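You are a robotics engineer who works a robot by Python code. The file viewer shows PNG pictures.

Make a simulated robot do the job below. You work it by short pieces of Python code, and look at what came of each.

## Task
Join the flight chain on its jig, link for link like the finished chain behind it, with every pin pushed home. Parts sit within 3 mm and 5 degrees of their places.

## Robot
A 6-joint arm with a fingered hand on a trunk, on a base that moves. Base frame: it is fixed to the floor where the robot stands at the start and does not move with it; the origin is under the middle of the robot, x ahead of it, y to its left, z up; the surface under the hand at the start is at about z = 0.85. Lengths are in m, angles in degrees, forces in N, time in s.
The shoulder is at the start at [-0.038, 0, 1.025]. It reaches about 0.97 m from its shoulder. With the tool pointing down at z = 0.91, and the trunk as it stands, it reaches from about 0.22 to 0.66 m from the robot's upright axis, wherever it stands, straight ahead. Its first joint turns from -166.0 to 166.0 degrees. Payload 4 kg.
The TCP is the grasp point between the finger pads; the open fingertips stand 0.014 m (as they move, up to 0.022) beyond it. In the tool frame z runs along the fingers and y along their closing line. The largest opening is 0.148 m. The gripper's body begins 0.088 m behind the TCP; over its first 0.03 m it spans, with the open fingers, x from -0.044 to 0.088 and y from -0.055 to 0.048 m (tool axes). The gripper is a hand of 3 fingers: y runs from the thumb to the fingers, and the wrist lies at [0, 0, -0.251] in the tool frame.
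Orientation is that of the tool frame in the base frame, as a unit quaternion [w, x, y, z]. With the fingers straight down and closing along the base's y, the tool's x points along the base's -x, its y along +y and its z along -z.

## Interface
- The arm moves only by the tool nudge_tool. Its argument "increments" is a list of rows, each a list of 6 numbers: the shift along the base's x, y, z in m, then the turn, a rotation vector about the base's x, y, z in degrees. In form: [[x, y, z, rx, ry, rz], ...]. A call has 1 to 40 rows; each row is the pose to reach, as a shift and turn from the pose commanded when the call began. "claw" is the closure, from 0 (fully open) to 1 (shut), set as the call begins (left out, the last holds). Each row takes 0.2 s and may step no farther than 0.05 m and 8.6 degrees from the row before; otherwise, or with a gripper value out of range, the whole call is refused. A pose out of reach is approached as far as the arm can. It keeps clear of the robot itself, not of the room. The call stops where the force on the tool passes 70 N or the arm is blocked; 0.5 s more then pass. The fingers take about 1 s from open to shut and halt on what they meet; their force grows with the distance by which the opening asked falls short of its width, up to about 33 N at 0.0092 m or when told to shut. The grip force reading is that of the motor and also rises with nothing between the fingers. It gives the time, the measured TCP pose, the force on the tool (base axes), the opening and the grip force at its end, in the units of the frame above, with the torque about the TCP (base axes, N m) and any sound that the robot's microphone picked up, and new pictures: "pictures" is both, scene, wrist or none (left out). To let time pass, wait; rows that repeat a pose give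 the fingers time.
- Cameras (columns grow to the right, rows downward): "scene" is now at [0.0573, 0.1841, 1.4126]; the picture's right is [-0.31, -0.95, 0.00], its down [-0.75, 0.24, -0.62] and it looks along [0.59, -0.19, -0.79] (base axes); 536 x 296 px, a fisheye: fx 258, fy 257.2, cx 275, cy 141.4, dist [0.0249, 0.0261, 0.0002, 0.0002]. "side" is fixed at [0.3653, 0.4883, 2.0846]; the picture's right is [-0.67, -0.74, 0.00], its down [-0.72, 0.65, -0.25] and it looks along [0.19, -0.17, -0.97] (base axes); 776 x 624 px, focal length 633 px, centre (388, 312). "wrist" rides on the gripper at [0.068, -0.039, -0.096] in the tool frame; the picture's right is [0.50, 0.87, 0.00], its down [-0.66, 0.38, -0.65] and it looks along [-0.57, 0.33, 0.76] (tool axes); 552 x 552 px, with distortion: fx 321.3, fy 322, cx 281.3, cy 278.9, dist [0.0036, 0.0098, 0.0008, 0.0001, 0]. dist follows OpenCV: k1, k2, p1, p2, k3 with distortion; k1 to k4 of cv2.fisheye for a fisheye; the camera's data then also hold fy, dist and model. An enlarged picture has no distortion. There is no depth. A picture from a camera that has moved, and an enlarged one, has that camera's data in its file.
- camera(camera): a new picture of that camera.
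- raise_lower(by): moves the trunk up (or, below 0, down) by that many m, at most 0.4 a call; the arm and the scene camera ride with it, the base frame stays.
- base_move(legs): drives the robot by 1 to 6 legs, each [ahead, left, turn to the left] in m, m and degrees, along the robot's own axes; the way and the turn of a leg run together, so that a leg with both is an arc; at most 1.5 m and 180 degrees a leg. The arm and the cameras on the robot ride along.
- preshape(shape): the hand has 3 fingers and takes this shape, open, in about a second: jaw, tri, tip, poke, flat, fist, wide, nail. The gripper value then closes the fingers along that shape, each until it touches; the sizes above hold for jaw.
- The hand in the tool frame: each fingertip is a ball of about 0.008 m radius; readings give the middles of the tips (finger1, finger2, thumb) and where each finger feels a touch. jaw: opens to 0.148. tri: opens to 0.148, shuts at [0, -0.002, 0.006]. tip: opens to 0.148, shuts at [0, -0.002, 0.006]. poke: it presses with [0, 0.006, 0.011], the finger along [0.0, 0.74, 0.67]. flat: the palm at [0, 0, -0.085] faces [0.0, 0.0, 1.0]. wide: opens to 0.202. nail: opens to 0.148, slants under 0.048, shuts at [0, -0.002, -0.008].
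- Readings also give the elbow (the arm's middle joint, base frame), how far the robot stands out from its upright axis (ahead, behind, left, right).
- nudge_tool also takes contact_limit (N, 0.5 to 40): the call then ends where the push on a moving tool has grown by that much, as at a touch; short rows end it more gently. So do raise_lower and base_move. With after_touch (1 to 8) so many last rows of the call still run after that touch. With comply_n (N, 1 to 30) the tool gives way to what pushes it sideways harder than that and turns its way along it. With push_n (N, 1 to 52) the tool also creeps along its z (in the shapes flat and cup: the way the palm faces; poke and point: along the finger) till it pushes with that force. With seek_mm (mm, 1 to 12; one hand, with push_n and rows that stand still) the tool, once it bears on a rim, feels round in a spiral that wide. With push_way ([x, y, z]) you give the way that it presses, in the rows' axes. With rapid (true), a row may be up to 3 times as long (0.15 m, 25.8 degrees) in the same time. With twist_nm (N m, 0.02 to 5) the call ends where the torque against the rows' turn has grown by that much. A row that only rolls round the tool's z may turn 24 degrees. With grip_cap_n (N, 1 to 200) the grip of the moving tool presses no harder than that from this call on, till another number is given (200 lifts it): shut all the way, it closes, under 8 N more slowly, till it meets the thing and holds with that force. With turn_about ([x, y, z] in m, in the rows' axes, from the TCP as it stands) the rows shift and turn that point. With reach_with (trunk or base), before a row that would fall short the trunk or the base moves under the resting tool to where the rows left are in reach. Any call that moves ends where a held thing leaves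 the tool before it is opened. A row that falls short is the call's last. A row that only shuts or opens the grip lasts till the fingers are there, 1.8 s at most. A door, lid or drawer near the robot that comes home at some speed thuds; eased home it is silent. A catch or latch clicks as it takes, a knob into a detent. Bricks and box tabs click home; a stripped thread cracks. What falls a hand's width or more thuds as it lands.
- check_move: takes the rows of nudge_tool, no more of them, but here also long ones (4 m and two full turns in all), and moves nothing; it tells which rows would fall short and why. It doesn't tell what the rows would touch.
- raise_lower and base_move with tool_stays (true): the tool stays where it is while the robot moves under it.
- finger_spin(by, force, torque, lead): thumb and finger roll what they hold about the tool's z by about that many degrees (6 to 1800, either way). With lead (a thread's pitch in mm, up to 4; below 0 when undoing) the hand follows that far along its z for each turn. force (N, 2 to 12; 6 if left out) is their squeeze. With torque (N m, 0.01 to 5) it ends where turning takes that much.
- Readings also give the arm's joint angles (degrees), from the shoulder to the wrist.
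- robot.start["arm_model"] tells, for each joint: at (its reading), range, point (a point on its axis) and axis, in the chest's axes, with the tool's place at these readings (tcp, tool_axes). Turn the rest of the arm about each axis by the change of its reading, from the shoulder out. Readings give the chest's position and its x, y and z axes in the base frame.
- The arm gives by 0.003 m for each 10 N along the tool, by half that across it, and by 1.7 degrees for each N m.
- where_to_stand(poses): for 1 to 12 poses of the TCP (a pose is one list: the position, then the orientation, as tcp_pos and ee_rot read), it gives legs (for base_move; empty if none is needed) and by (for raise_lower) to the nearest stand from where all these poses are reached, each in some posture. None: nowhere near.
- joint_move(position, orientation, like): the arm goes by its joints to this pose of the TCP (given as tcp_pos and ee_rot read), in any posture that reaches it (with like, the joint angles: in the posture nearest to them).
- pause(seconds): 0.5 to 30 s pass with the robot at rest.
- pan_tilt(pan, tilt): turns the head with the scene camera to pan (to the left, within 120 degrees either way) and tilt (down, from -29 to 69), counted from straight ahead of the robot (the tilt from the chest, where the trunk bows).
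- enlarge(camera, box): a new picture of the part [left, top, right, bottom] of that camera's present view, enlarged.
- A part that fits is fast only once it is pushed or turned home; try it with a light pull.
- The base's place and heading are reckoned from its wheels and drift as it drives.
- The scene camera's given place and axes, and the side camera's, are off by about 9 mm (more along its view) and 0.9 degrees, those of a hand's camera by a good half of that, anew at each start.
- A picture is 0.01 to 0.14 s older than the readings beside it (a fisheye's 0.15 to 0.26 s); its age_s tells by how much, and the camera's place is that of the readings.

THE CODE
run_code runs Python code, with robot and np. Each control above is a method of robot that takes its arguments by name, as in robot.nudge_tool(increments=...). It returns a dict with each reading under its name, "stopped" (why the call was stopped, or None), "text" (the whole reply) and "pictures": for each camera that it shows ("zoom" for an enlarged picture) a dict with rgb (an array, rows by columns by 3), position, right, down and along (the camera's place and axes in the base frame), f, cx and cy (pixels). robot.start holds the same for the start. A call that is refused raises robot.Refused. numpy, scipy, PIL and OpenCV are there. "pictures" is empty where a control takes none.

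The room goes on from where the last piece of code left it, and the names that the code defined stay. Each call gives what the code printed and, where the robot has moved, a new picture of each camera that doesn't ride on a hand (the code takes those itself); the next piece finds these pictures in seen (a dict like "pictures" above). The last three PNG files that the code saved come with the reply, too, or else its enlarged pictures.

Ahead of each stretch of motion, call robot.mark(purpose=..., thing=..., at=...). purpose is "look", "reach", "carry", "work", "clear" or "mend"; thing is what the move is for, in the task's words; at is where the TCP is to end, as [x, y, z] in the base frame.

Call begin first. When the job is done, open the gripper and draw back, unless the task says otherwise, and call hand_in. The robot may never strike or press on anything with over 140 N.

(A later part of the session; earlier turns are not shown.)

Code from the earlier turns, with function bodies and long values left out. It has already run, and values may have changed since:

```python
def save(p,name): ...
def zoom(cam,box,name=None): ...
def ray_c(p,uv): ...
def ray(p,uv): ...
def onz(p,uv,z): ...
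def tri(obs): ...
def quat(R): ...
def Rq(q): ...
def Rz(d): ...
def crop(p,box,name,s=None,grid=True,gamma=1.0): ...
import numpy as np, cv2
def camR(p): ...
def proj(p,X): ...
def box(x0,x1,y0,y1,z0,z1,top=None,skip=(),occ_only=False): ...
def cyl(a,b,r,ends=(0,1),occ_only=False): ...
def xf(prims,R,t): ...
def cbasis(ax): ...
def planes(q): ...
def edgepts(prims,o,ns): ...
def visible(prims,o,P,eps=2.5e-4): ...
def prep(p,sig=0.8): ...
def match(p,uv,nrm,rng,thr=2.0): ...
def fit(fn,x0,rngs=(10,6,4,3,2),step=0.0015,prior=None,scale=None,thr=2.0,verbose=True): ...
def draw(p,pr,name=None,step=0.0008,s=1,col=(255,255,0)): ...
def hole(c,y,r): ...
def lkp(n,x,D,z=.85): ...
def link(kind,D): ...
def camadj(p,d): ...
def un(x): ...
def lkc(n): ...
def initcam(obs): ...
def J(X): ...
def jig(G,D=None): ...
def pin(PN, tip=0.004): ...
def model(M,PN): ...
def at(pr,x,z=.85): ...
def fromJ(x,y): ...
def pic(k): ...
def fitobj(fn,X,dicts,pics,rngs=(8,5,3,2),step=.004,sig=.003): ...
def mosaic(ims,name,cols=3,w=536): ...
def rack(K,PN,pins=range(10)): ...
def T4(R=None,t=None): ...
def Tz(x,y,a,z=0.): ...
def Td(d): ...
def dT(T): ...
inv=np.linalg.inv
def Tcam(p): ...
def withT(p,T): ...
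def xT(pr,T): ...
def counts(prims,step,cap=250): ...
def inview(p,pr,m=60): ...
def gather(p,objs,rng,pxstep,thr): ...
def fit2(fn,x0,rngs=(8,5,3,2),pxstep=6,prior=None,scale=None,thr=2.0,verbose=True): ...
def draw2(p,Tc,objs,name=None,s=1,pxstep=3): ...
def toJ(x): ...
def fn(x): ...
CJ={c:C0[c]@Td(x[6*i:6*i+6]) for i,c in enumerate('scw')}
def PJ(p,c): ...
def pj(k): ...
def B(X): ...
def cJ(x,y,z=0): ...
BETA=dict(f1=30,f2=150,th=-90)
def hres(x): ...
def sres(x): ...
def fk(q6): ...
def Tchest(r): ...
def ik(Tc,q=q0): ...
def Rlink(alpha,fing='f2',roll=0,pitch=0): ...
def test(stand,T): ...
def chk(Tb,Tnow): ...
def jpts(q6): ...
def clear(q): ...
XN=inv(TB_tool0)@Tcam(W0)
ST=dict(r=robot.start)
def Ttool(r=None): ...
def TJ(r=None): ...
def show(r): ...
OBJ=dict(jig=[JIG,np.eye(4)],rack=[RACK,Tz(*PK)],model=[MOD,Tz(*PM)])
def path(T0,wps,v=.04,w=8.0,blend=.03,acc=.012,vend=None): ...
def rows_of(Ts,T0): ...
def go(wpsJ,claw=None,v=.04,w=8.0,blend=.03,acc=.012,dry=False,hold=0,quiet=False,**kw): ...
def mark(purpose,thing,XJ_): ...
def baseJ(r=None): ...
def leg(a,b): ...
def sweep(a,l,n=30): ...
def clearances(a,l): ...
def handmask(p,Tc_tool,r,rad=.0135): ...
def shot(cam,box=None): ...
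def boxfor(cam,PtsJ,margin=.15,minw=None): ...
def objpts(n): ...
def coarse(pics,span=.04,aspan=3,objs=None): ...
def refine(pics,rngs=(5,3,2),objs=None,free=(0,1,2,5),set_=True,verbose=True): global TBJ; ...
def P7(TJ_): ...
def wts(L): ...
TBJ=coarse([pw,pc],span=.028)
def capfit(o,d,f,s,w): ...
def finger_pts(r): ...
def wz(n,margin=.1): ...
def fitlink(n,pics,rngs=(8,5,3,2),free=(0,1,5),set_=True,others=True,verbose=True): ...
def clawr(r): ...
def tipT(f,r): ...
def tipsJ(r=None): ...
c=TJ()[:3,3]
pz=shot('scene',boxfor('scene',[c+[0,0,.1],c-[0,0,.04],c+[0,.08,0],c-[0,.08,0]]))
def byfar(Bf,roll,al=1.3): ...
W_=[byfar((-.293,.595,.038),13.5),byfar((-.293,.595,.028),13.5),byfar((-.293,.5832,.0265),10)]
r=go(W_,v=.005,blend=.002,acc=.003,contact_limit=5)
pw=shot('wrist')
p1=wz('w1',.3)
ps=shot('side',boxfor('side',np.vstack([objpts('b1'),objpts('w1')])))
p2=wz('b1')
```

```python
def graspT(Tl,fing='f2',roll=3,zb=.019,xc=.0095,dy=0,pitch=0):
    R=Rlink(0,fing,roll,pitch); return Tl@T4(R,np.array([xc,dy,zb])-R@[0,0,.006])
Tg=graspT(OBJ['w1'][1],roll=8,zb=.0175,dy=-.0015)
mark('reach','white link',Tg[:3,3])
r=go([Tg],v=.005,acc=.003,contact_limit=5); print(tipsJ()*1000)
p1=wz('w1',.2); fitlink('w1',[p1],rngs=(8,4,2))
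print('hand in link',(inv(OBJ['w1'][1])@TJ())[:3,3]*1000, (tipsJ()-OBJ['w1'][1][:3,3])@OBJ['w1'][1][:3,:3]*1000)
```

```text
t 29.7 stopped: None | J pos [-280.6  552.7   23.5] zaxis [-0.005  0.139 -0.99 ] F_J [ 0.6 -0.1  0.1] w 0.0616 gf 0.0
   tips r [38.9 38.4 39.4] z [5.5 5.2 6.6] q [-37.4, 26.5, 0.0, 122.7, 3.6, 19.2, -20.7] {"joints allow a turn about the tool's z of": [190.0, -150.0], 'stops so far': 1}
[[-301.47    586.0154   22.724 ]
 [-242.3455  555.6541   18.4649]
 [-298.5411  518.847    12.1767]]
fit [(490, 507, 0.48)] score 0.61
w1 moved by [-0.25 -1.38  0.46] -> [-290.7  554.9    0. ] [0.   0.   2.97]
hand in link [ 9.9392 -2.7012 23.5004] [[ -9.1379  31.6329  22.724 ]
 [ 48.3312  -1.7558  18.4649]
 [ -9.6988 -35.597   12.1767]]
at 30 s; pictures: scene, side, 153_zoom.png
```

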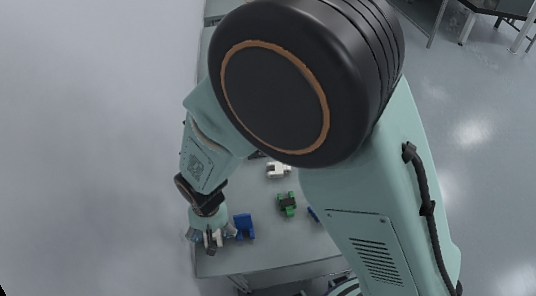

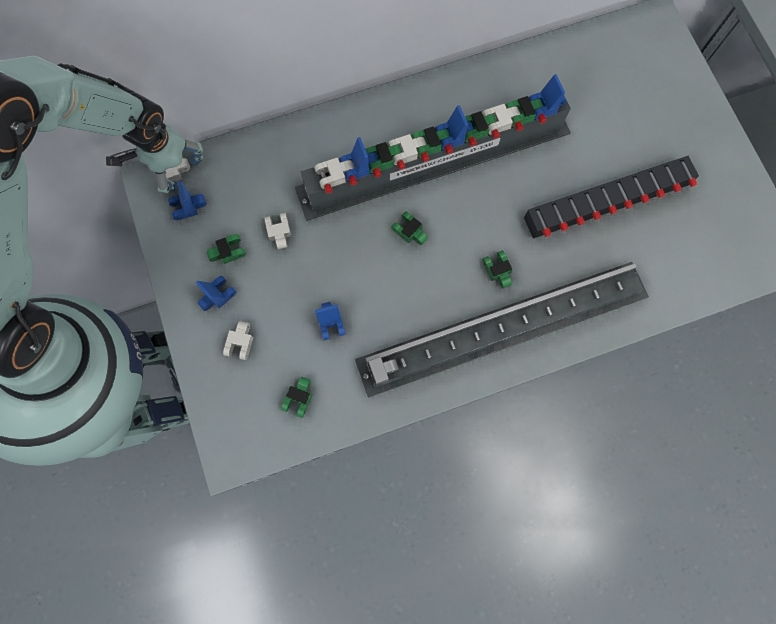

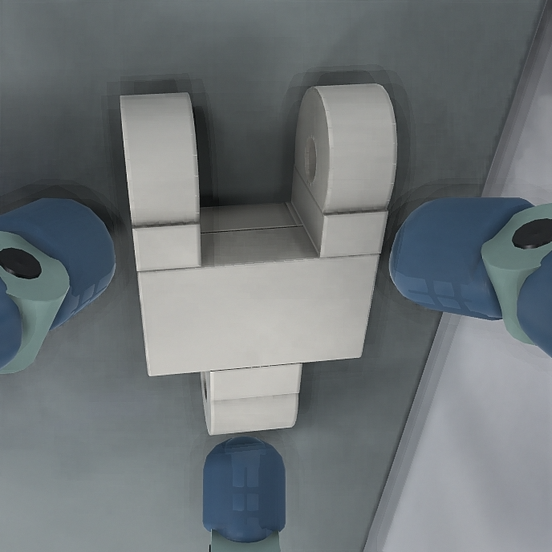

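```python
def grip(claw,**kw): return show(robot.nudge_tool(increments=[[0,0,0,0,0,0]],claw=claw,**kw))
r=grip(1.0,grip_cap_n=12)
def inhand(n,T0=None,rngs=(10,6,3,2),name=None,verbose=True):
    Tl=OBJ[n][1] if T0 is None else TJ()@T0
    OBJ[n][1]=Tl; p=wz(n,.15); T=fitlink(n,[p],rngs=rngs,free=range(6),others=False,verbose=verbose)
    H=inv(TJ())@T
    if verbose: print('   sd',(fit2.sd*[1000,1000,1000,1,1,1]).round(2),'tips in link',((tipsJ()-T[:3,3])@T[:3,:3]*1000).round(1).tolist())
    if name: draw2(p,inv(TBJ)@p['Tb'],[OBJ[n]],name,s=2)
    return H
H=inhand('w1',name='a.png')
```

```text
t 31.0 stopped: None | J pos [-280.8  552.8   23.3] zaxis [-0.005  0.139 -0.99 ] F_J [-0.5  0.1  0.4] w 0.0489 gf 11.6
   tips r [31.8 28.2 32.3] z [5.3 5.2 5.1] q [-37.4, 26.5, 0.0, 122.7, 3.7, 19.2, -20.7] {'mean force': [-0.06, 0.01, -0.02], 'touch': [[0.0239, 0.0123, 0.0055], [-0.0201, 0.012, 0.0069], [0.0034, -0.0267, 0.0054]], "joints allow a turn about the tool's z of": [190.0, -150.0], 'stops so far': 1}
fit [(421, 435, 0.46)] score 0.78
w1 moved by [-1.92 -0.13  1.27  1.34  0.67 -0.49] -> [-292.6  554.7    1.3] [1.34 0.68 2.5 ]
   sd [0.05 0.04 0.07 0.1  0.12 0.04] tips in link [[-3.9, 26.4, 20.0], [39.8, -1.1, 17.4], [-4.4, -29.2, 13.7]]
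at 31 s; pictures: scene, side, a.png
```

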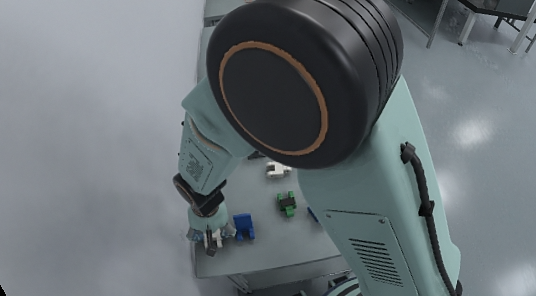

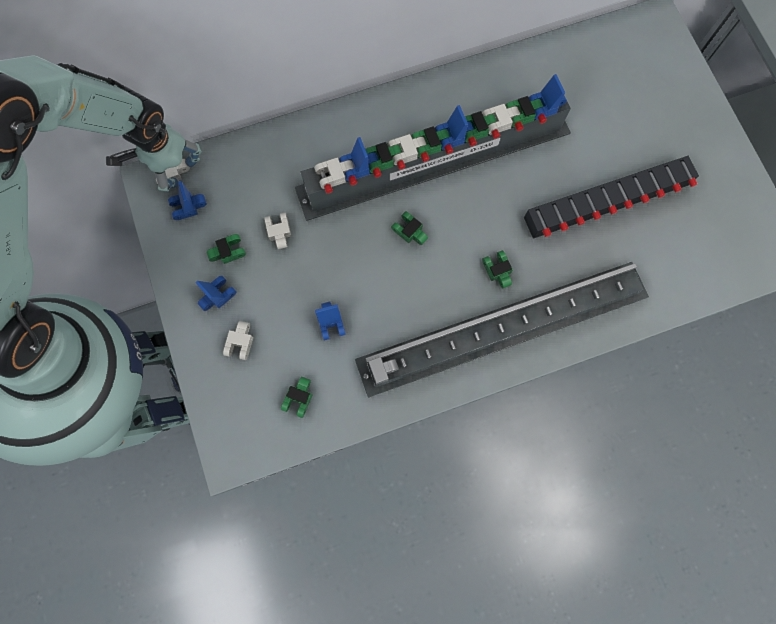

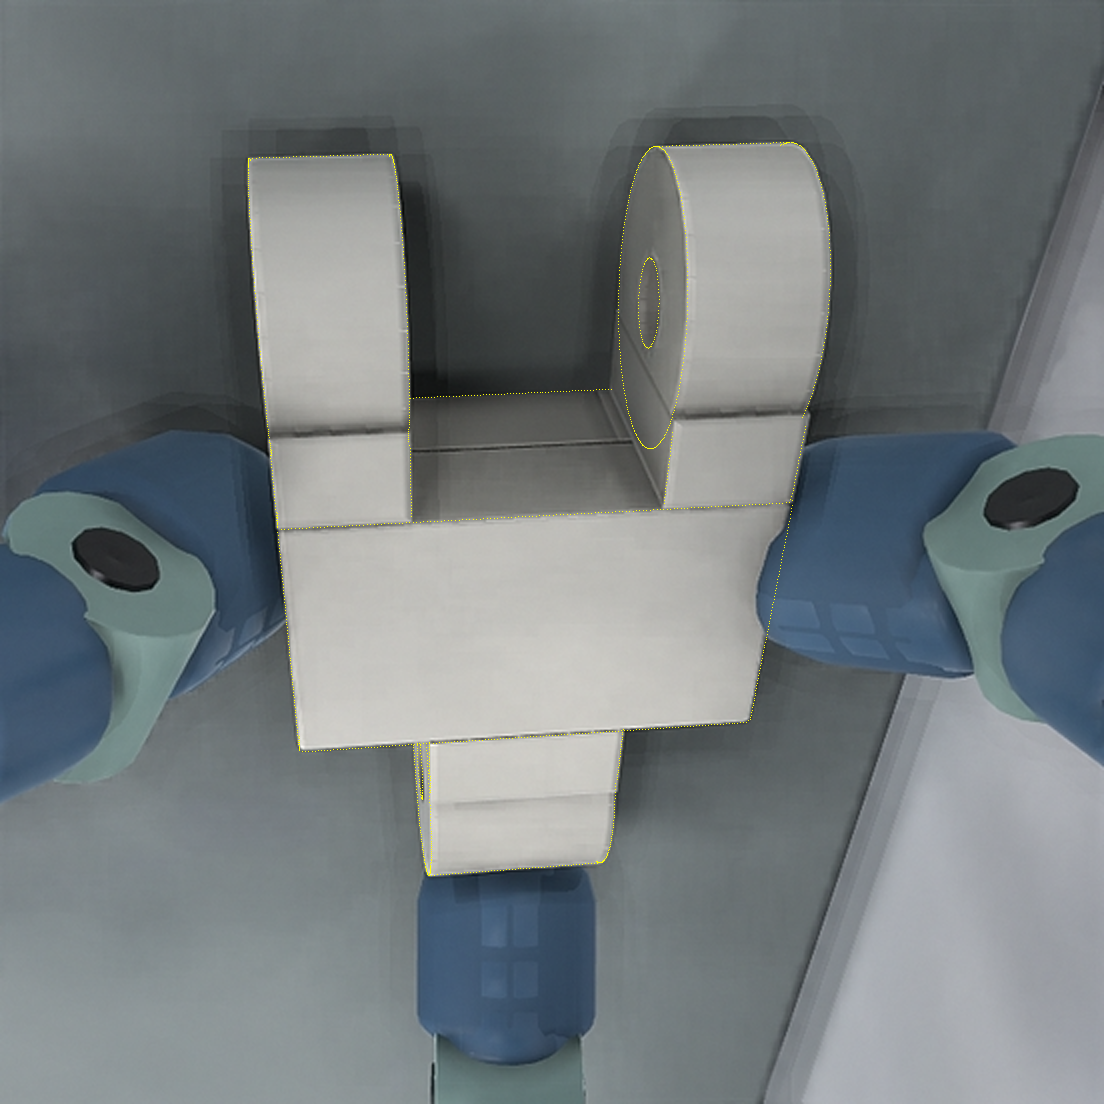

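```python
SLOT=[T4(t=(.025+.05*i,0,.040)) for i in range(10)]
def up(T,dz,dx=0,dy=0): return T4(t=(dx,dy,dz))@T
mark('carry','white link',(SLOT[0]@inv(H))[:3,3])
T=TJ()
r=go([up(T,.05,0,-.004),up(T,.105,.015,-.025)],v=.03)
H1=inhand('w1',H,name='a.png'); print(dT(inv(H)@H1)*[1000,1000,1000,1,1,1])
```

```text
t 32.5 stopped: None | J pos [-267.5  529.2  128.3] zaxis [-0.005  0.142 -0.99 ] F_J [ 0.4  0.1 -0.3] w 0.0486 gf 11.3
   tips r [32.2 27.7 32.3] z [4.6 5.1 5.1] q [-34.5, 12.2, 0.0, 121.6, 3.2, 34.7, -22.7] {'touch': [[0.0253, 0.011, 0.0045], [-0.0196, 0.0114, 0.0073], [0.0024, -0.028, 0.0062]], "joints allow a turn about the tool's z of": [190.0, -150.0], 'stops so far': 1}
fit [(398, 418, 0.45)] score 0.67
w1 moved by [-0.71 -0.4  -0.73  0.7   0.04  0.84] -> [-280.1  530.7  105.5] [2.21 0.68 3.34]
   sd [0.06 0.04 0.07 0.11 0.17 0.04] tips in link [[-4.5, 26.4, 21.0], [39.9, -1.4, 18.3], [-4.1, -28.5, 14.8]]
[-0.7057 -0.3969 -0.7302  0.6999  0.0417  0.8408]
at 33 s; pictures: scene, side, a.png
```

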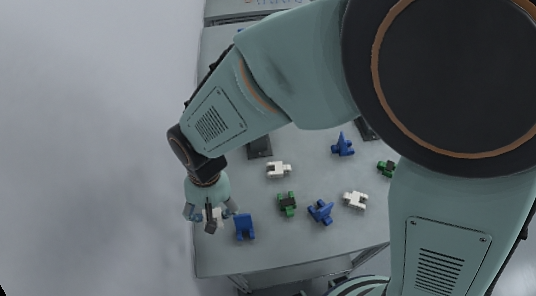

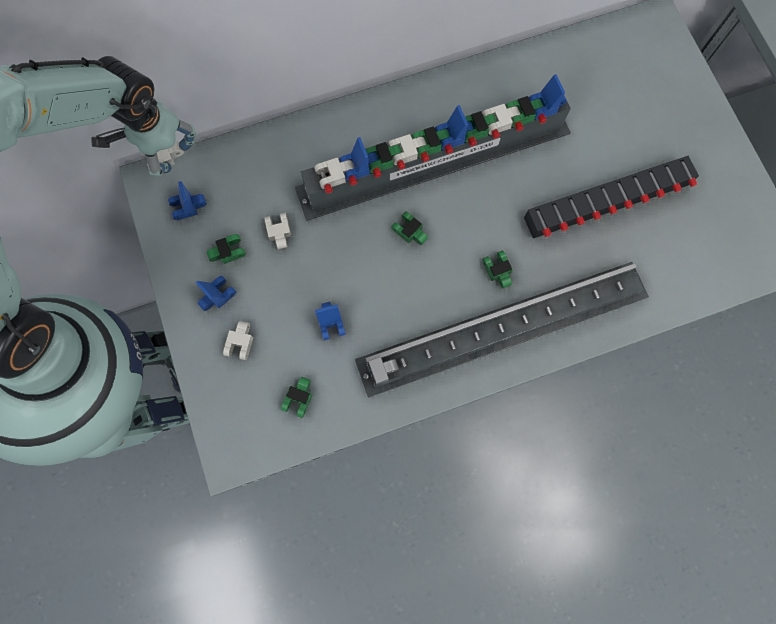

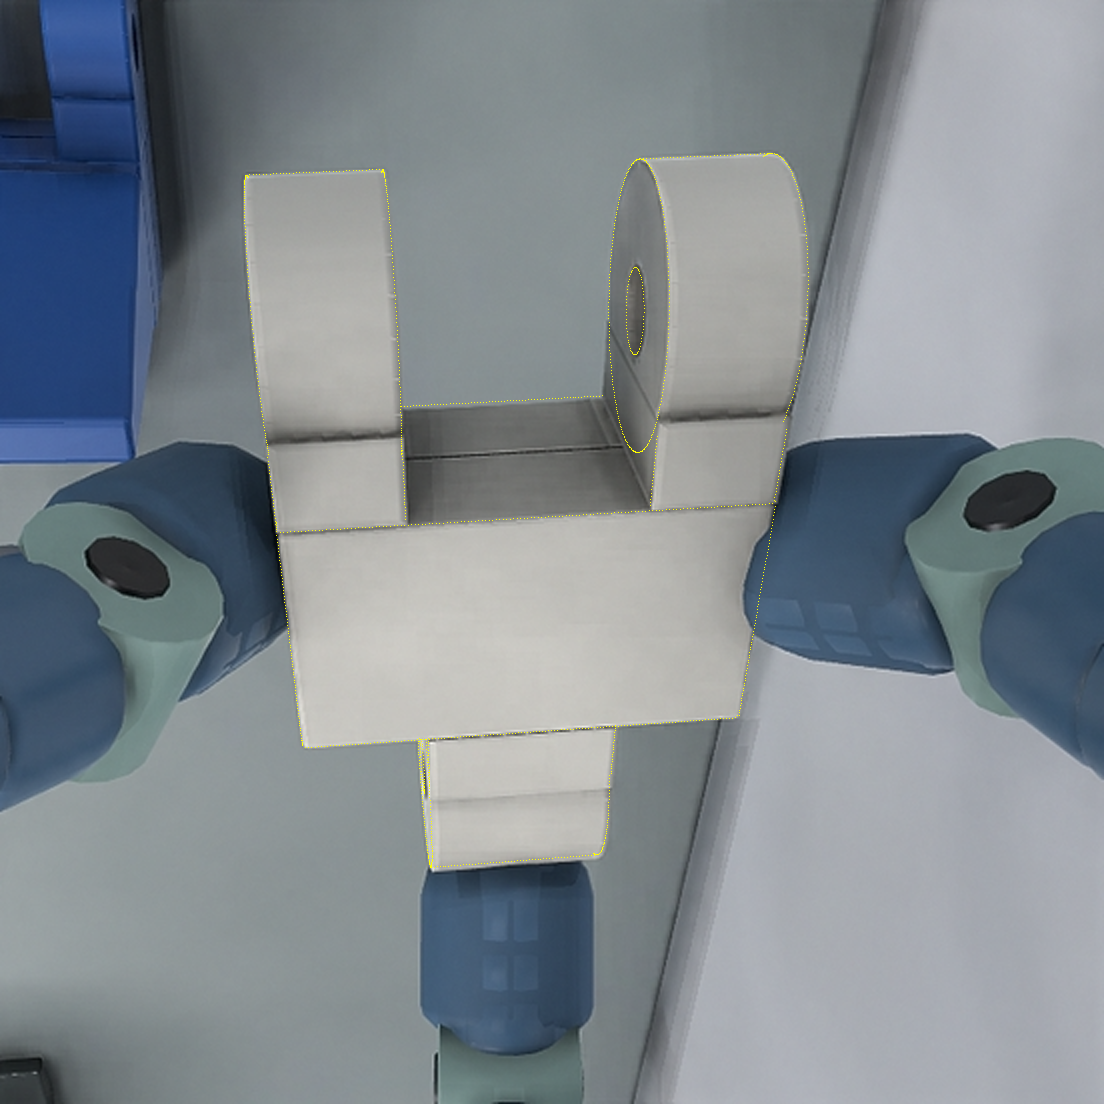

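```python
H=H1
Th=up(SLOT[0],.031)@inv(H)
mark('carry','white link',(SLOT[0]@inv(H))[:3,3])
r=go([up(Th,.035,-.01,.04),Th],v=.048,blend=.04,acc=.016)
def slotpts(i,m=.045): return np.array([[.025+.05*i+x,y,z] for x in(-m-.02,m) for y in(-.03,.035) for z in(.04,.064)])
def measure_place(n,i,H,name='a.png',rngs=(8,5,3,2)):
    H1=inhand(n,H); print('   slip',(dT(inv(H)@H1)*[1000,1000,1000,1,1,1]).round(2))
    pw=shot('wrist'); pz=shot('wrist',boxfor('wrist',slotpts(i),.05))
    def ob(): return [(o[0],o[1],True) for k,o in OBJ.items() if k!=n]+[(OBJ[n][0],TJ()@H1,False)]
    old=TBJ.copy(); refine([pw],rngs=(5,3),objs=ob(),verbose=False); refine([pw,pz],rngs=rngs[1:],objs=ob()); print('   frame shift',((inv(TBJ)@Ttool())[:3,3]-(inv(old)@Ttool())[:3,3]).round(4)*1000)
    OBJ[n][1]=TJ()@H1
    print('   link vs place',(dT(inv(SLOT[i])@OBJ[n][1])*[1000,1000,1000,1,1,1]).round(2))
    if name: mosaic([draw2(p,inv(TBJ)@p['Tb'],list(OBJ.values())) for p in (pw,pz)],name,cols=2,w=552)
    return H1
H=measure_place('w1',0,H)
```

```text
t 36.1 stopped: None | J pos [38.5 -1.6 92.7] zaxis [ 0.019  0.102 -0.995] F_J [ 0.1  0.4 -0.7] w 0.0481 gf 11.7
   tips r [32.2 26.9 32.3] z [4.6 5.4 5.1] q [31.7, 47.5, 0.0, 62.5, 10.7, 65.1, -87.2] {'touch': [[0.0251, 0.0114, 0.0046], [-0.0196, 0.0099, 0.0062], [0.0032, -0.0282, 0.0064]], "joints allow a turn about the tool's z of": [260.0, -80.0], 'stops so far': 1}
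fit [(409, 420, 0.42)] score 0.74
w1 moved by [-0.25  0.12  0.07  0.19  0.06  0.11] -> [26.2 -0.2 69.7] [ 0.09 -0.2   0.24]
   sd [0.05 0.04 0.07 0.1  0.13 0.04] tips in link [[-4.2, 26.4, 20.8], [39.3, -1.6, 17.9], [-3.9, -28.6, 14.8]]
   slip [-0.25  0.12  0.07  0.19  0.06  0.11]
fit [(674, 711, 0.42), (418, 424, 0.42)] score 0.69
refine [-0.0005  0.      0.0005 -0.0349] sd [0.     0.     0.0001 0.0132]
   frame shift [-0.6  0.2  0.9]
   link vs place [ 0.54  0.09 30.62  0.09 -0.2   0.13]
at 36 s; pictures: scene, side, a.png
```

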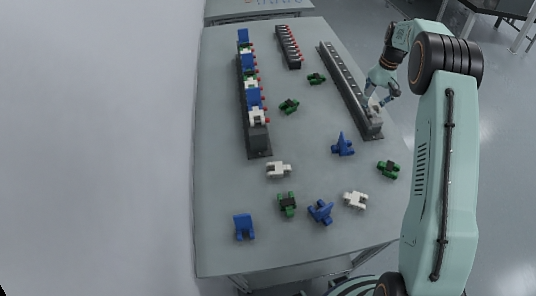

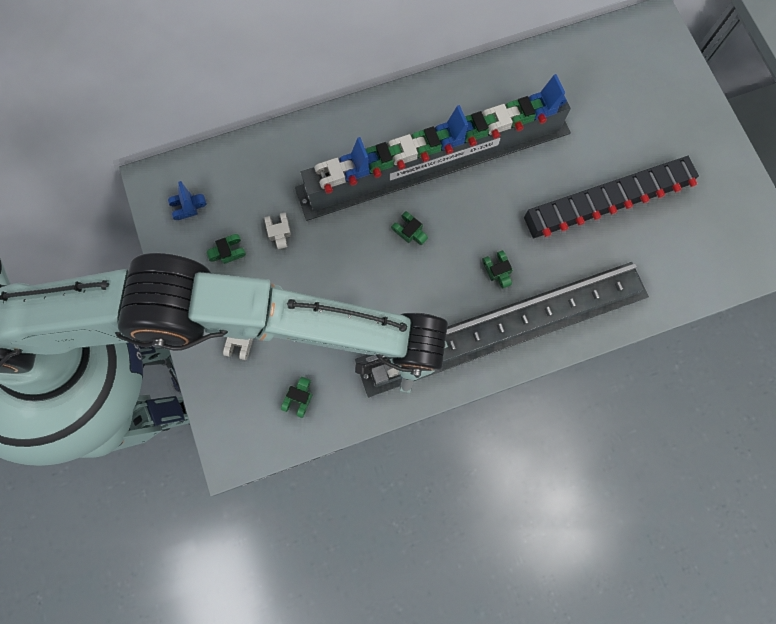

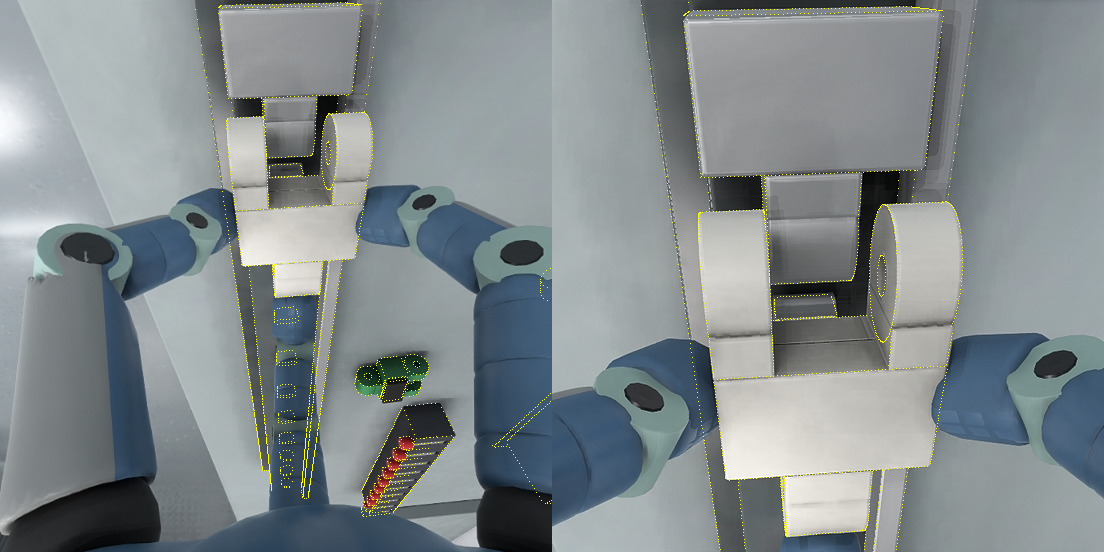

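```python
def lower(n,i,H,lim=4,zend=-.0008):
    Tp=up(SLOT[i],zend,0,-.0001)@inv(H)
    r=go([up(Tp,.027),Tp],v=.005,blend=.002,acc=.003,contact_limit=lim)
    print('   touch',r.get('touch')); print('   link vs place (reading)',(dT(inv(SLOT[i])@TJ()@H)*[1000,1000,1000,1,1,1]).round(2))
    return r
r=lower('w1',0,H)
H=measure_place('w1',0,H)
```

```text
t 38.4 stopped: stopped in row 8: the force on the tool changed by as much as was asked; the commanded pose now lies on the row's line, as far along as the tool got | J pos [38.4  0.3 66.3] zaxis [ 0.02   0.102 -0.995] F_J [ 0.2 -0.5  0.3] w 0.0489 gf 12.4
   tips r [31.3 26.9 32.3] z [5.4 4.8 5.1] q [31.5, 49.6, 0.0, 63.3, 11.0, 62.3, -87.5] {'touch': [[0.0255, 0.0104, 0.0045], [-0.0197, 0.0105, 0.0069], [0.0032, -0.0286, 0.0052]], "joints allow a turn about the tool's z of": [260.0, -80.0], 'stops so far': 1, 'stopped in row 8': "the force on the tool changed by as much as was asked; the commanded pose now lies on the row's line, as far along as the tool got"}
   touch [[0.0255, 0.0104, 0.0045], [-0.0197, 0.0105, 0.0069], [0.0032, -0.0286, 0.0052]]
   link vs place (reading) [ 1.1   1.78  3.32  0.09 -0.2   0.13]
fit [(404, 482, 0.54)] score 0.59
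w1 moved by [-0.04  0.45  0.05  2.34  1.16 -0.15] -> [26.1  2.2 43.4] [2.43 0.96 0.  ]
   sd [0.08 0.04 0.09 0.12 0.16 0.05] tips in link [[-4.3, 26.0, 18.8], [38.9, -2.7, 19.2], [-4.1, -28.4, 15.8]]
   slip [-0.04  0.45  0.05  2.34  1.16 -0.15]
fit [(690, 790, 0.42), (470, 474, 0.4)] score 0.63
refine [-0.0001 -0.     -0.     -0.017 ] sd [0.     0.     0.0001 0.0133]
   frame shift [-0.6 -1.2 -0.8]
   link vs place [ 0.46  1.08  2.6   2.43  0.96 -0.04]
at 38 s; pictures: scene, side, a.png
```

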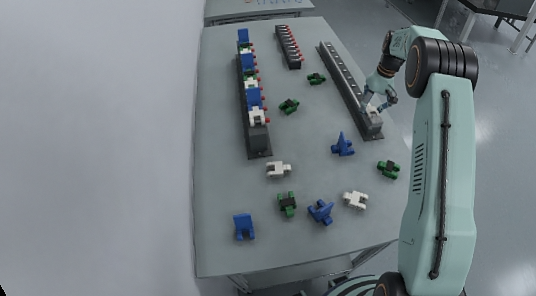

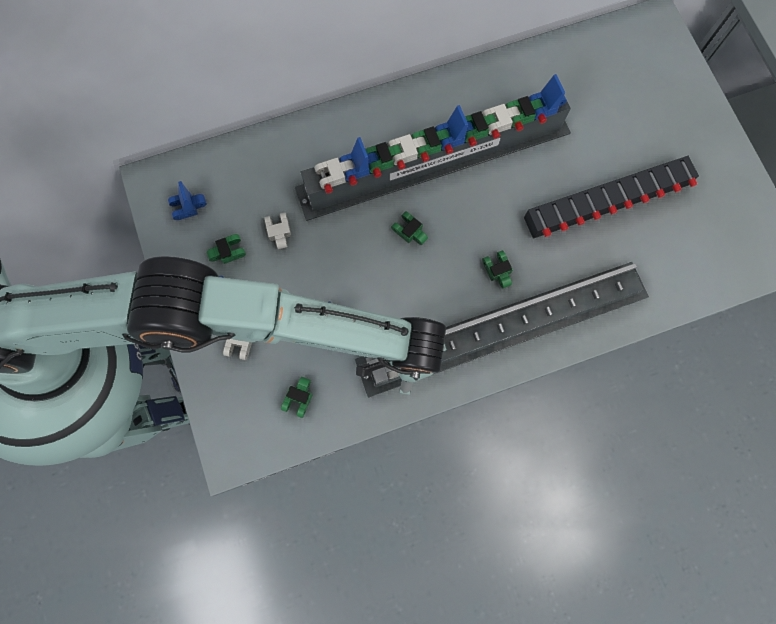

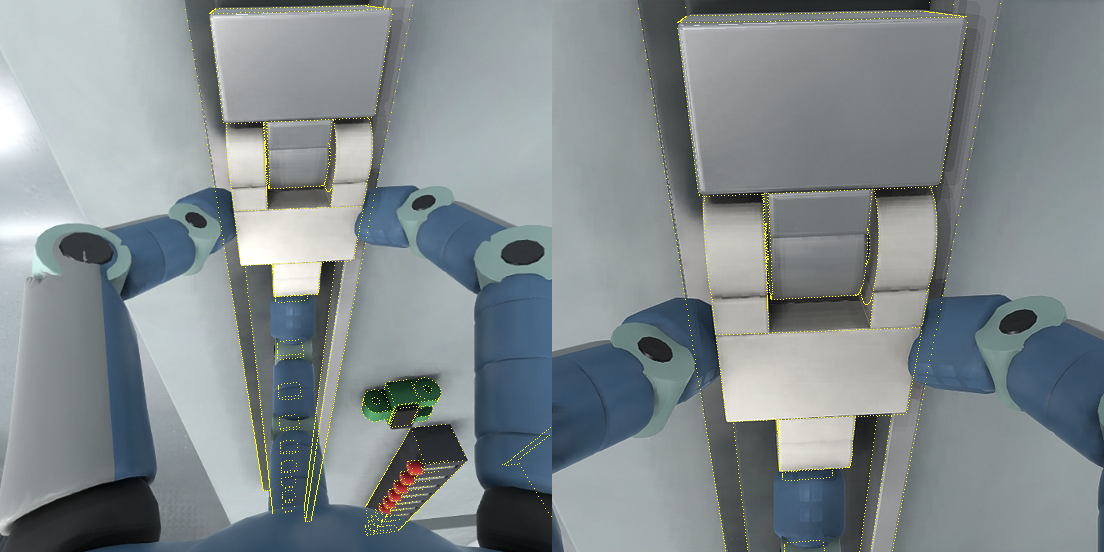

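```python
mark('clear','white link',TJ()[:3,3]+[0,0,.06])
r=grip(clawr(.0395))
def seat(n,i,name='a.png'):
    OBJ[n][1]=SLOT[i].copy(); pw=shot('wrist'); pz=shot('wrist',boxfor('wrist',slotpts(i),.05))
    refine([pw,pz],rngs=(4,2),objs=[(o[0],o[1],k!=n) for k,o in OBJ.items()],verbose=False)
    T=fitlink(n,[pz],rngs=(8,4,2),free=range(6),verbose=False); d=dT(inv(SLOT[i])@T)*[1000,1000,1000,1,1,1]
    print('   seated vs place',d.round(2),fit2.info)
    if name: mosaic([draw2(p,inv(TBJ)@p['Tb'],list(OBJ.values())) for p in (pw,pz)],name,cols=2,w=552)
    return d
d=seat('w1',0)
```

```text
t 39.5 stopped: None | J pos [37.8 -0.8 65.2] zaxis [ 0.02   0.102 -0.995] F_J [ 0.7  0.  -0.2] w 0.0641 gf 0.1
   tips r [40.4 38.7 39.1] z [4.9 6.4 5.1] q [31.4, 49.5, 0.0, 63.4, 10.9, 62.2, -87.5] {'mean force': [-0.25, -0.19, 0.57], "joints allow a turn about the tool's z of": [260.0, -80.0], 'stops so far': 1}
   seated vs place [-0.36 -0.4   0.3   0.   -0.11 -0.52] [(286, 288, 0.4)]
at 40 s; pictures: scene, side, a.png
```

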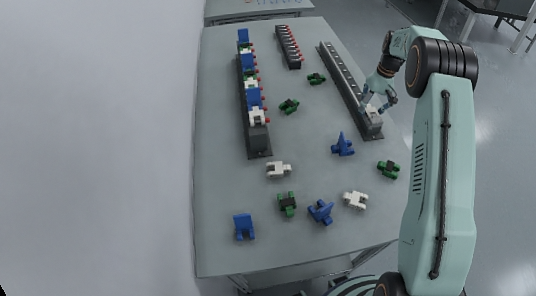

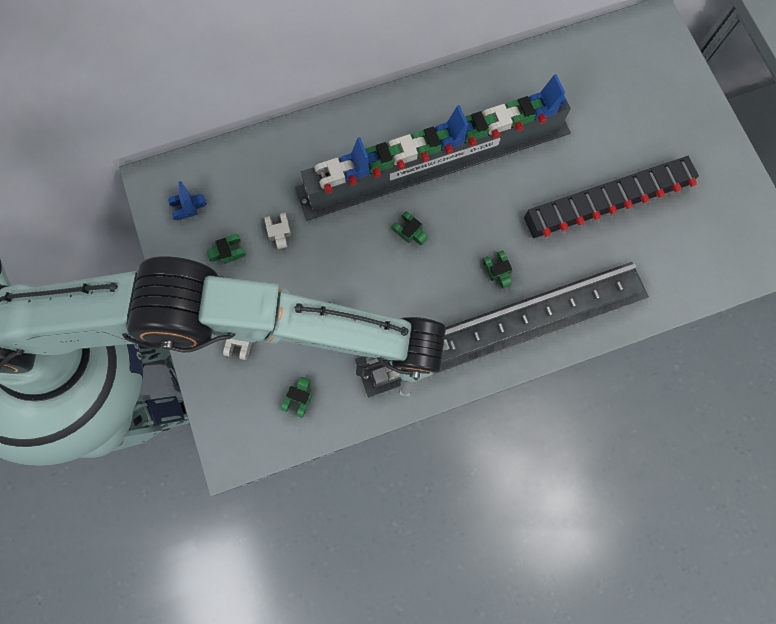

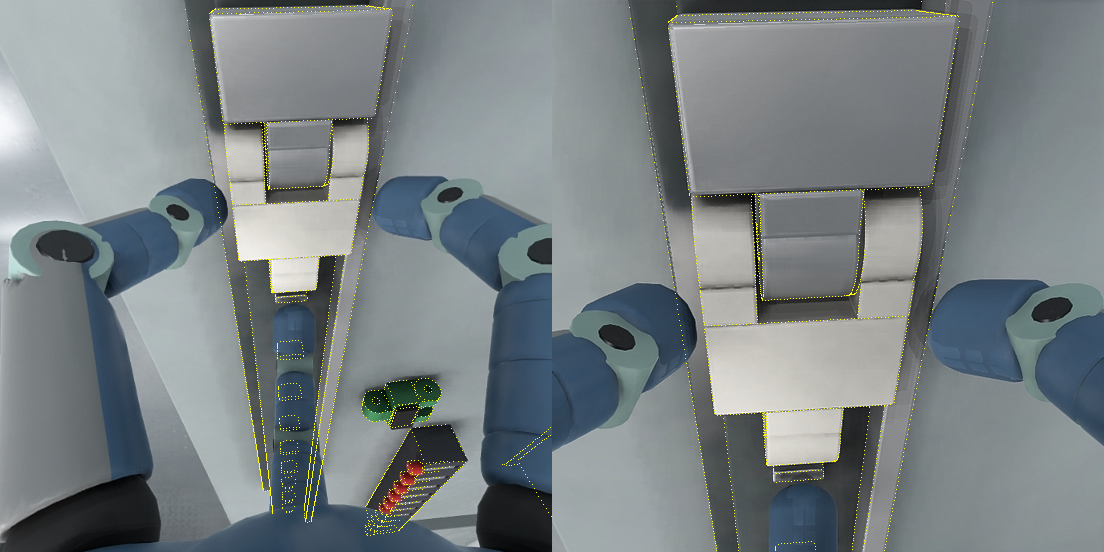

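```python
def hand_spheres(tips):
    S=[];Rr=[]
    for P in finger_pts(dict(fingertips=tips)): S.append(P[::2]); S.append(P[-1:]); Rr+=[.0105]*(len(P[::2])+1)
    for z in np.arange(-.125,-.30,-.03): S.append([[0,0,z]]); Rr.append(.052)
    for f,z in [(.6,-.118),(.8,-.115),(1.05,-.108)]: S.append([[XN[0,3]*f,XN[1,3]*f,z]]); Rr.append(.02)
    return np.vstack(S),np.array(Rr)
WALL=[box(-2,2,.617,.7,-1,2)]; TABLE=[box(-.399,.9,-.109,.608,-.03,0)]
def sdist(pr,P):
    d=np.full(len(P),9.)
    for q in pr:
        if q.get('hole') and q['k']=='c': continue
        N,Dd=planes(q); e=P@N.T-Dd; m=e.max(1)
        if q['k']=='b': m=np.where(m>0,np.maximum(m,np.linalg.norm(np.maximum(e,0),axis=1)*.9),m)
        d=np.minimum(d,m)
    return d
def surfpts(pr):
    return edgepts([q for q in pr if not q.get('hole')],np.array([0,0,5.]),counts([q for q in pr if not q.get('hole')],.006))[0]
def pathclear(Ts,r=None,held=None,skip=(),lim=.012):
    tips=ST['r']['fingertips'] if r is None else [tipT(f,r) for f in('f1','f2','th')]
    S,Rr=hand_spheres(tips)
    if held is not None:
        Q=surfpts(held[0])@held[1][:3,:3].T+held[1][:3,3]; S=np.vstack([S,Q]); Rr=np.r_[Rr,np.zeros(len(Q))]
    TT=[]
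    for A,B_ in zip([TJ()]+list(Ts[:-1]),Ts):
        n=int(np.linalg.norm(B_[:3,3]-A[:3,3])/.008)+1; d=dT(inv(A)@B_); TT+=[A@Td(d*(k+1)/n) for k in range(n)]
    P=np.vstack([S@T[:3,:3].T+T[:3,3] for T in TT]); R_=np.tile(Rr,len(TT)); out={}
    for k,o in list(OBJ.items())+[('wall',(WALL,np.eye(4))),('table',(TABLE,np.eye(4)))]:
        if k in skip: continue
        L=(P-o[1][:3,3])@o[1][:3,:3]; V=np.vstack([q['V'] for q in o[0]]); near=np.where((np.linalg.norm(np.maximum(np.maximum(V.min(0)-L,L-V.max(0)),0),axis=1)-R_)<lim+.013)[0]
        if len(near)==0: continue
        d=sdist(o[0],L[near])-R_[near]; j=d.argmin()
        if d[j]<lim: out[k]=(round(float(d[j])*1000,1),round(float(near[j]//len(S)/len(TT)),2),int(near[j]%len(S)))
    return out
def plan(wps,**kw):
    T0=Ttool(); return [inv(TBJ)@T for T in path(T0,[TBJ@T for T in wps],kw.get('v',.04),kw.get('w',8.),kw.get('blend',.03),kw.get('acc',.012))]
FAST=dict(v=.048,blend=.035,acc=.016)
def atz(T,z): T=T.copy(); T[2,3]=z; return T
Tg=graspT(OBJ['b1'][1],roll=7,zb=.0188,xc=.009); T=TJ()
W_=[atz(T,.125),atz(Tg,.135),atz(Tg,.10)]
print(pathclear(plan(W_,**FAST),r=.042)); go(W_,dry=True,**FAST);
```

```text
{'jig': (6.7, 0.0, 21), 'w1': (5.0, 0.01, 65)}
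16 every row is in reach
at 40 s; pictures: scene, side
```

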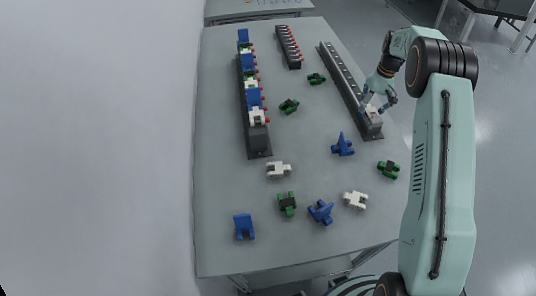

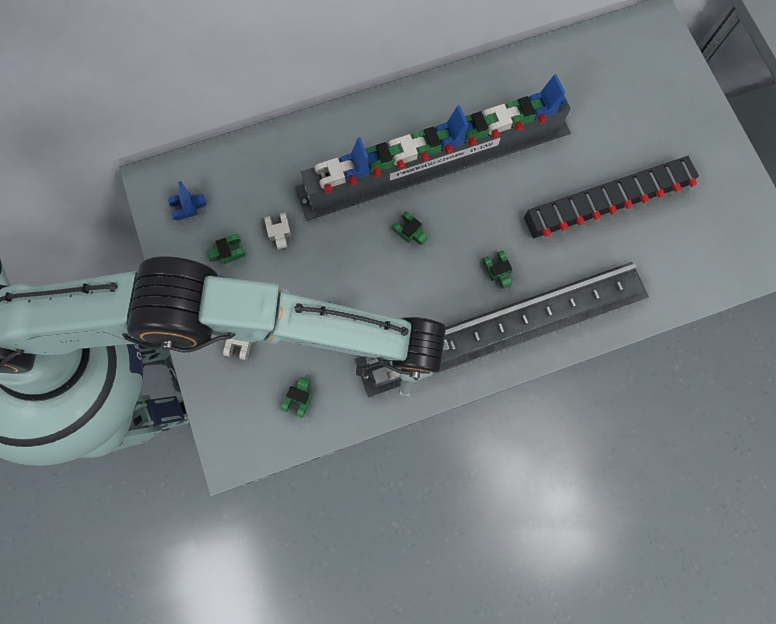

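```python
mark('reach','blue link',Tg[:3,3])
r=go(W_,claw=clawr(.042),**FAST)
def measure_pick(n,name='a.png'):
    pw=shot('wrist'); p=wz(n,.1); old=TJ()
    refine([pw,p],rngs=(6,4,2)); print('   frame shift',((TJ()[:3,3]-old[:3,3])*1000).round(1))
    fitlink(n,[p],rngs=(4,2))
    if name: mosaic([draw2(q,inv(TBJ)@q['Tb'],list(OBJ.values())) for q in (pw,p)],name,cols=2,w=552)
measure_pick('b1')
Tg=graspT(OBJ['b1'][1],roll=7,zb=.0188,xc=.009); print(pathclear(plan([Tg],v=.025)))
```

```text
t 43.1 stopped: None | J pos [-272.7  466.2   99.2] zaxis [-0.003  0.114 -0.993] F_J [-0.4 -0.5  0.2] w 0.0676 gf 0.1
   tips r [42.  42.  40.4] z [5.3 5.6 5.6] q [-28.3, 10.6, 0.0, 130.4, 3.6, 28.5, -25.9] {"joints allow a turn about the tool's z of": [200.0, -140.0], 'stops so far': 1}
fit [(455, 544, 0.39), (414, 433, 0.37)] score 0.70
refine [-0.0009  0.      0.0002  0.1677] sd [0.0001 0.     0.0001 0.018 ]
   frame shift [-0.9  0.   0.2]
fit [(417, 433, 0.39)] score 0.76
b1 moved by [ 0.02  0.   -0.02] -> [-280.9  468.2    0. ] [ 0.   0.  -0.7]
{'b1': (3.8, 0.92, 65), 'table': (4.2, 0.92, 65)}
at 43 s; pictures: scene, side, a.png
```

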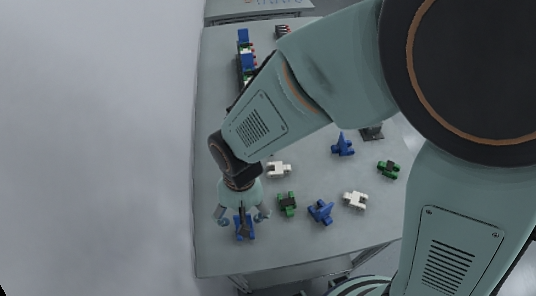

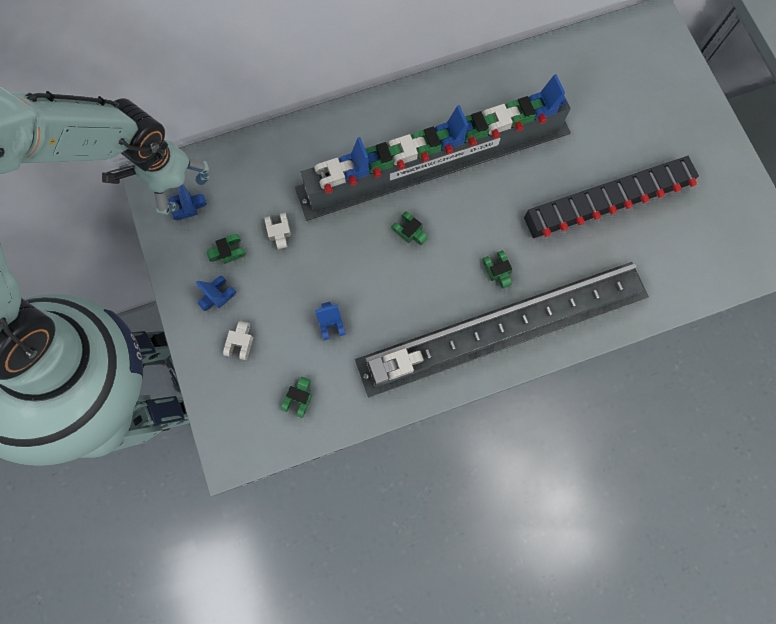

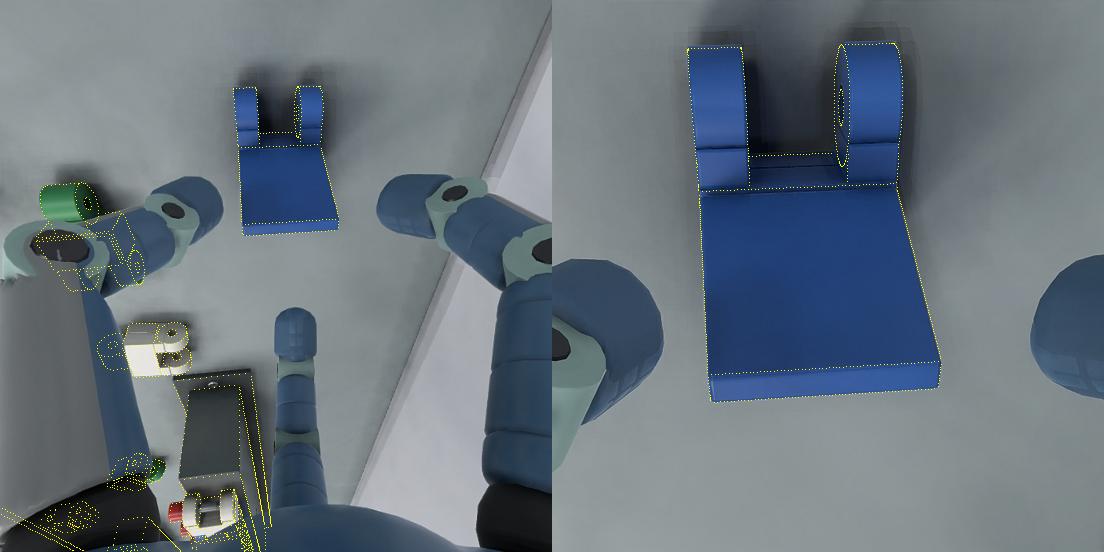

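```python
mark('reach','blue link',Tg[:3,3])
r=go([Tg],v=.022,acc=.008)
p=wz('b1',.1); T=fitlink('b1',[p],rngs=(8,4,2),free=(0,1,2,5),set_=False)
tl=(tipsJ()-T[:3,3])@T[:3,:3]*1000; print(tl.round(1))
assert abs(tl[0,2]-23)<2 and abs(tl[1,1])<3
r=grip(1.0,grip_cap_n=12)
H=inhand('b1',name='a.png')
Th=up(SLOT[1],.031)@inv(H); T=TJ()
W_=[atz(T,.128),atz(up(Th,0,-.012,.03),.128),Th]
print(pathclear(plan(W_,**FAST),held=(OBJ['b1'][0],H),skip=['b1'])); go(W_,dry=True,**FAST);
```

```text
t 44.8 stopped: None | J pos [-272.5  468.2   25.3] zaxis [-0.001  0.123 -0.992] F_J [-0.1 -0.4  0.3] w 0.0676 gf 0.0
   tips r [42.  42.  40.4] z [5.3 5.6 5.6] q [-27.3, 21.6, 0.0, 131.7, 8.5, 16.0, -31.8] {"joints allow a turn about the tool's z of": [200.0, -140.0], 'stops so far': 1}
fit [(299, 336, 0.43)] score 0.69
b1 moved by [-0.49  0.5   1.06 -0.19] -> [-281.4  468.7    1.1] [ 0.    0.   -0.89]
[[-12.2  36.4  23.5]
 [ 50.8   0.7  18.6]
 [-11.6 -34.3  14.4]]
t 46.1 stopped: None | J pos [-272.5  468.3   25.1] zaxis [-0.001  0.123 -0.992] F_J [ 0.7 -0.4 -0.6] w 0.0493 gf 12.3
   tips r [31.4 29.9 32.1] z [4.1 4.7 5.2] q [-27.3, 21.6, 0.0, 131.7, 8.4, 15.9, -31.8] {'mean force': [-0.25, -0.13, 0.06], 'touch': [[0.0228, 0.012, 0.0056], [-0.0224, 0.0115, 0.007], [0.003, -0.0272, 0.0062]], "joints allow a turn about the tool's z of": [200.0, -140.0], 'stops so far': 1}
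fit [(260, 283, 0.24)] score 0.82
b1 moved by [-1.24  2.1   1.35  0.35  1.51 -0.24] -> [-282.1  470.3    1.3] [ 0.35  1.51 -0.94]
   sd [0.08 0.13 0.08 0.14 0.16 0.18] tips in link [[-6.0, 26.2, 22.8], [38.9, -0.8, 20.0], [-7.4, -28.4, 15.2]]
{'w1': (6.8, 0.99, 166), 'table': (8.6, 0.0, 194)}
17 every row is in reach
at 46 s; pictures: scene, side, a.png
```

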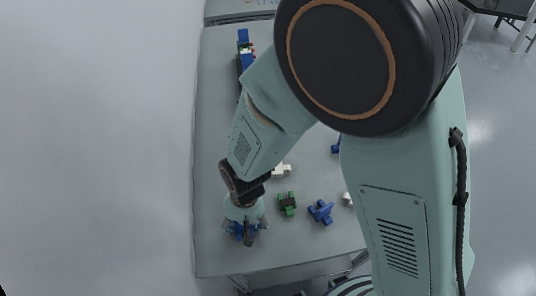

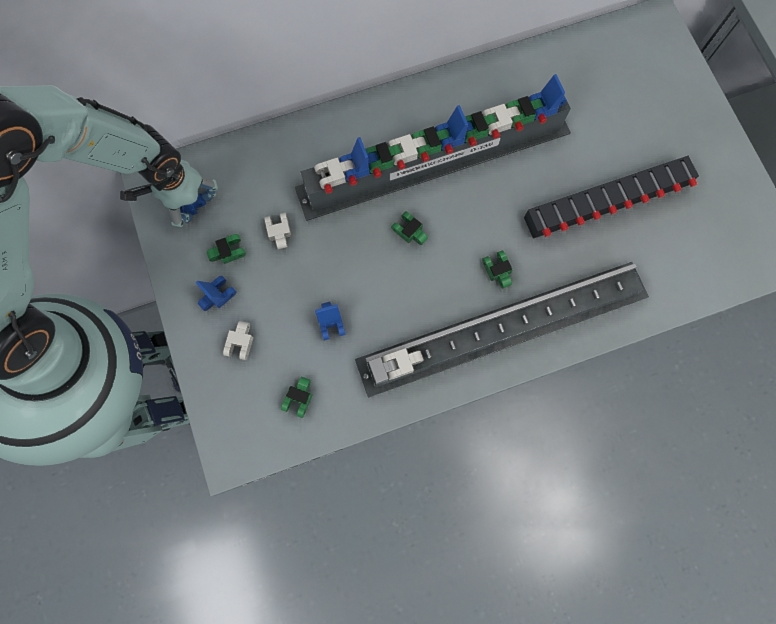

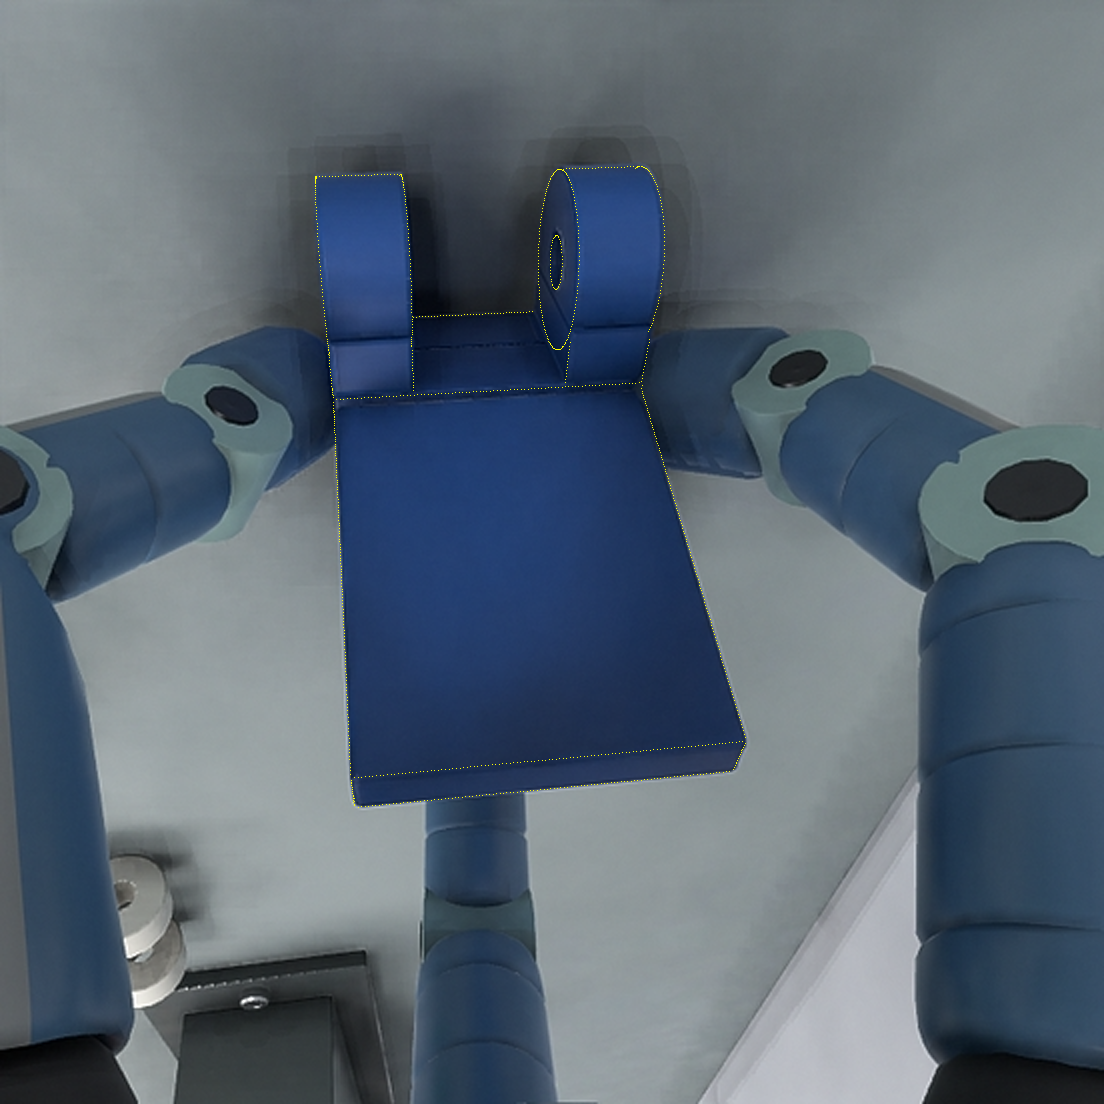

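```python
mark('carry','blue link',(SLOT[1]@inv(H))[:3,3])
r=go(W_,**FAST)
H=measure_place('b1',1,H)
```

```text
t 50.0 stopped: None | J pos [83.9 -0.5 94.4] zaxis [ 0.023  0.124 -0.992] F_J [-0.2  0.2 -1. ] w 0.0484 gf 11.8
   tips r [31.6 28.7 32.4] z [5.2 5.3 5.4] q [30.7, 57.8, 0.0, 41.8, 11.3, 75.5, -85.5] {'touch': [[0.0256, 0.0109, 0.0047], [-0.0208, 0.0103, 0.0069], [0.0028, -0.0262, 0.0061]], "joints allow a turn about the tool's z of": [250.0, -80.0], 'stops so far': 1}
fit [(265, 279, 0.31)] score 0.79
b1 moved by [-1.55 -0.09 -0.15  0.87  0.59  0.39] -> [73.4  1.2 70.3] [1.26 0.56 0.56]
   sd [0.09 0.13 0.09 0.14 0.17 0.18] tips in link [[-6.8, 25.6, 21.2], [39.1, -1.0, 19.9], [-5.6, -28.7, 15.5]]
   slip [-1.55 -0.09 -0.15  0.87  0.59  0.39]
fit [(617, 644, 0.44), (367, 384, 0.38)] score 0.75
refine [ 0.0003  0.     -0.0005  0.011 ] sd [0.     0.     0.0001 0.0142]
   frame shift [ 0.8 -2.1 -0.9]
   link vs place [-0.75 -0.89 29.4   1.25  0.57  0.52]
at 50 s; pictures: scene, side, a.png
```

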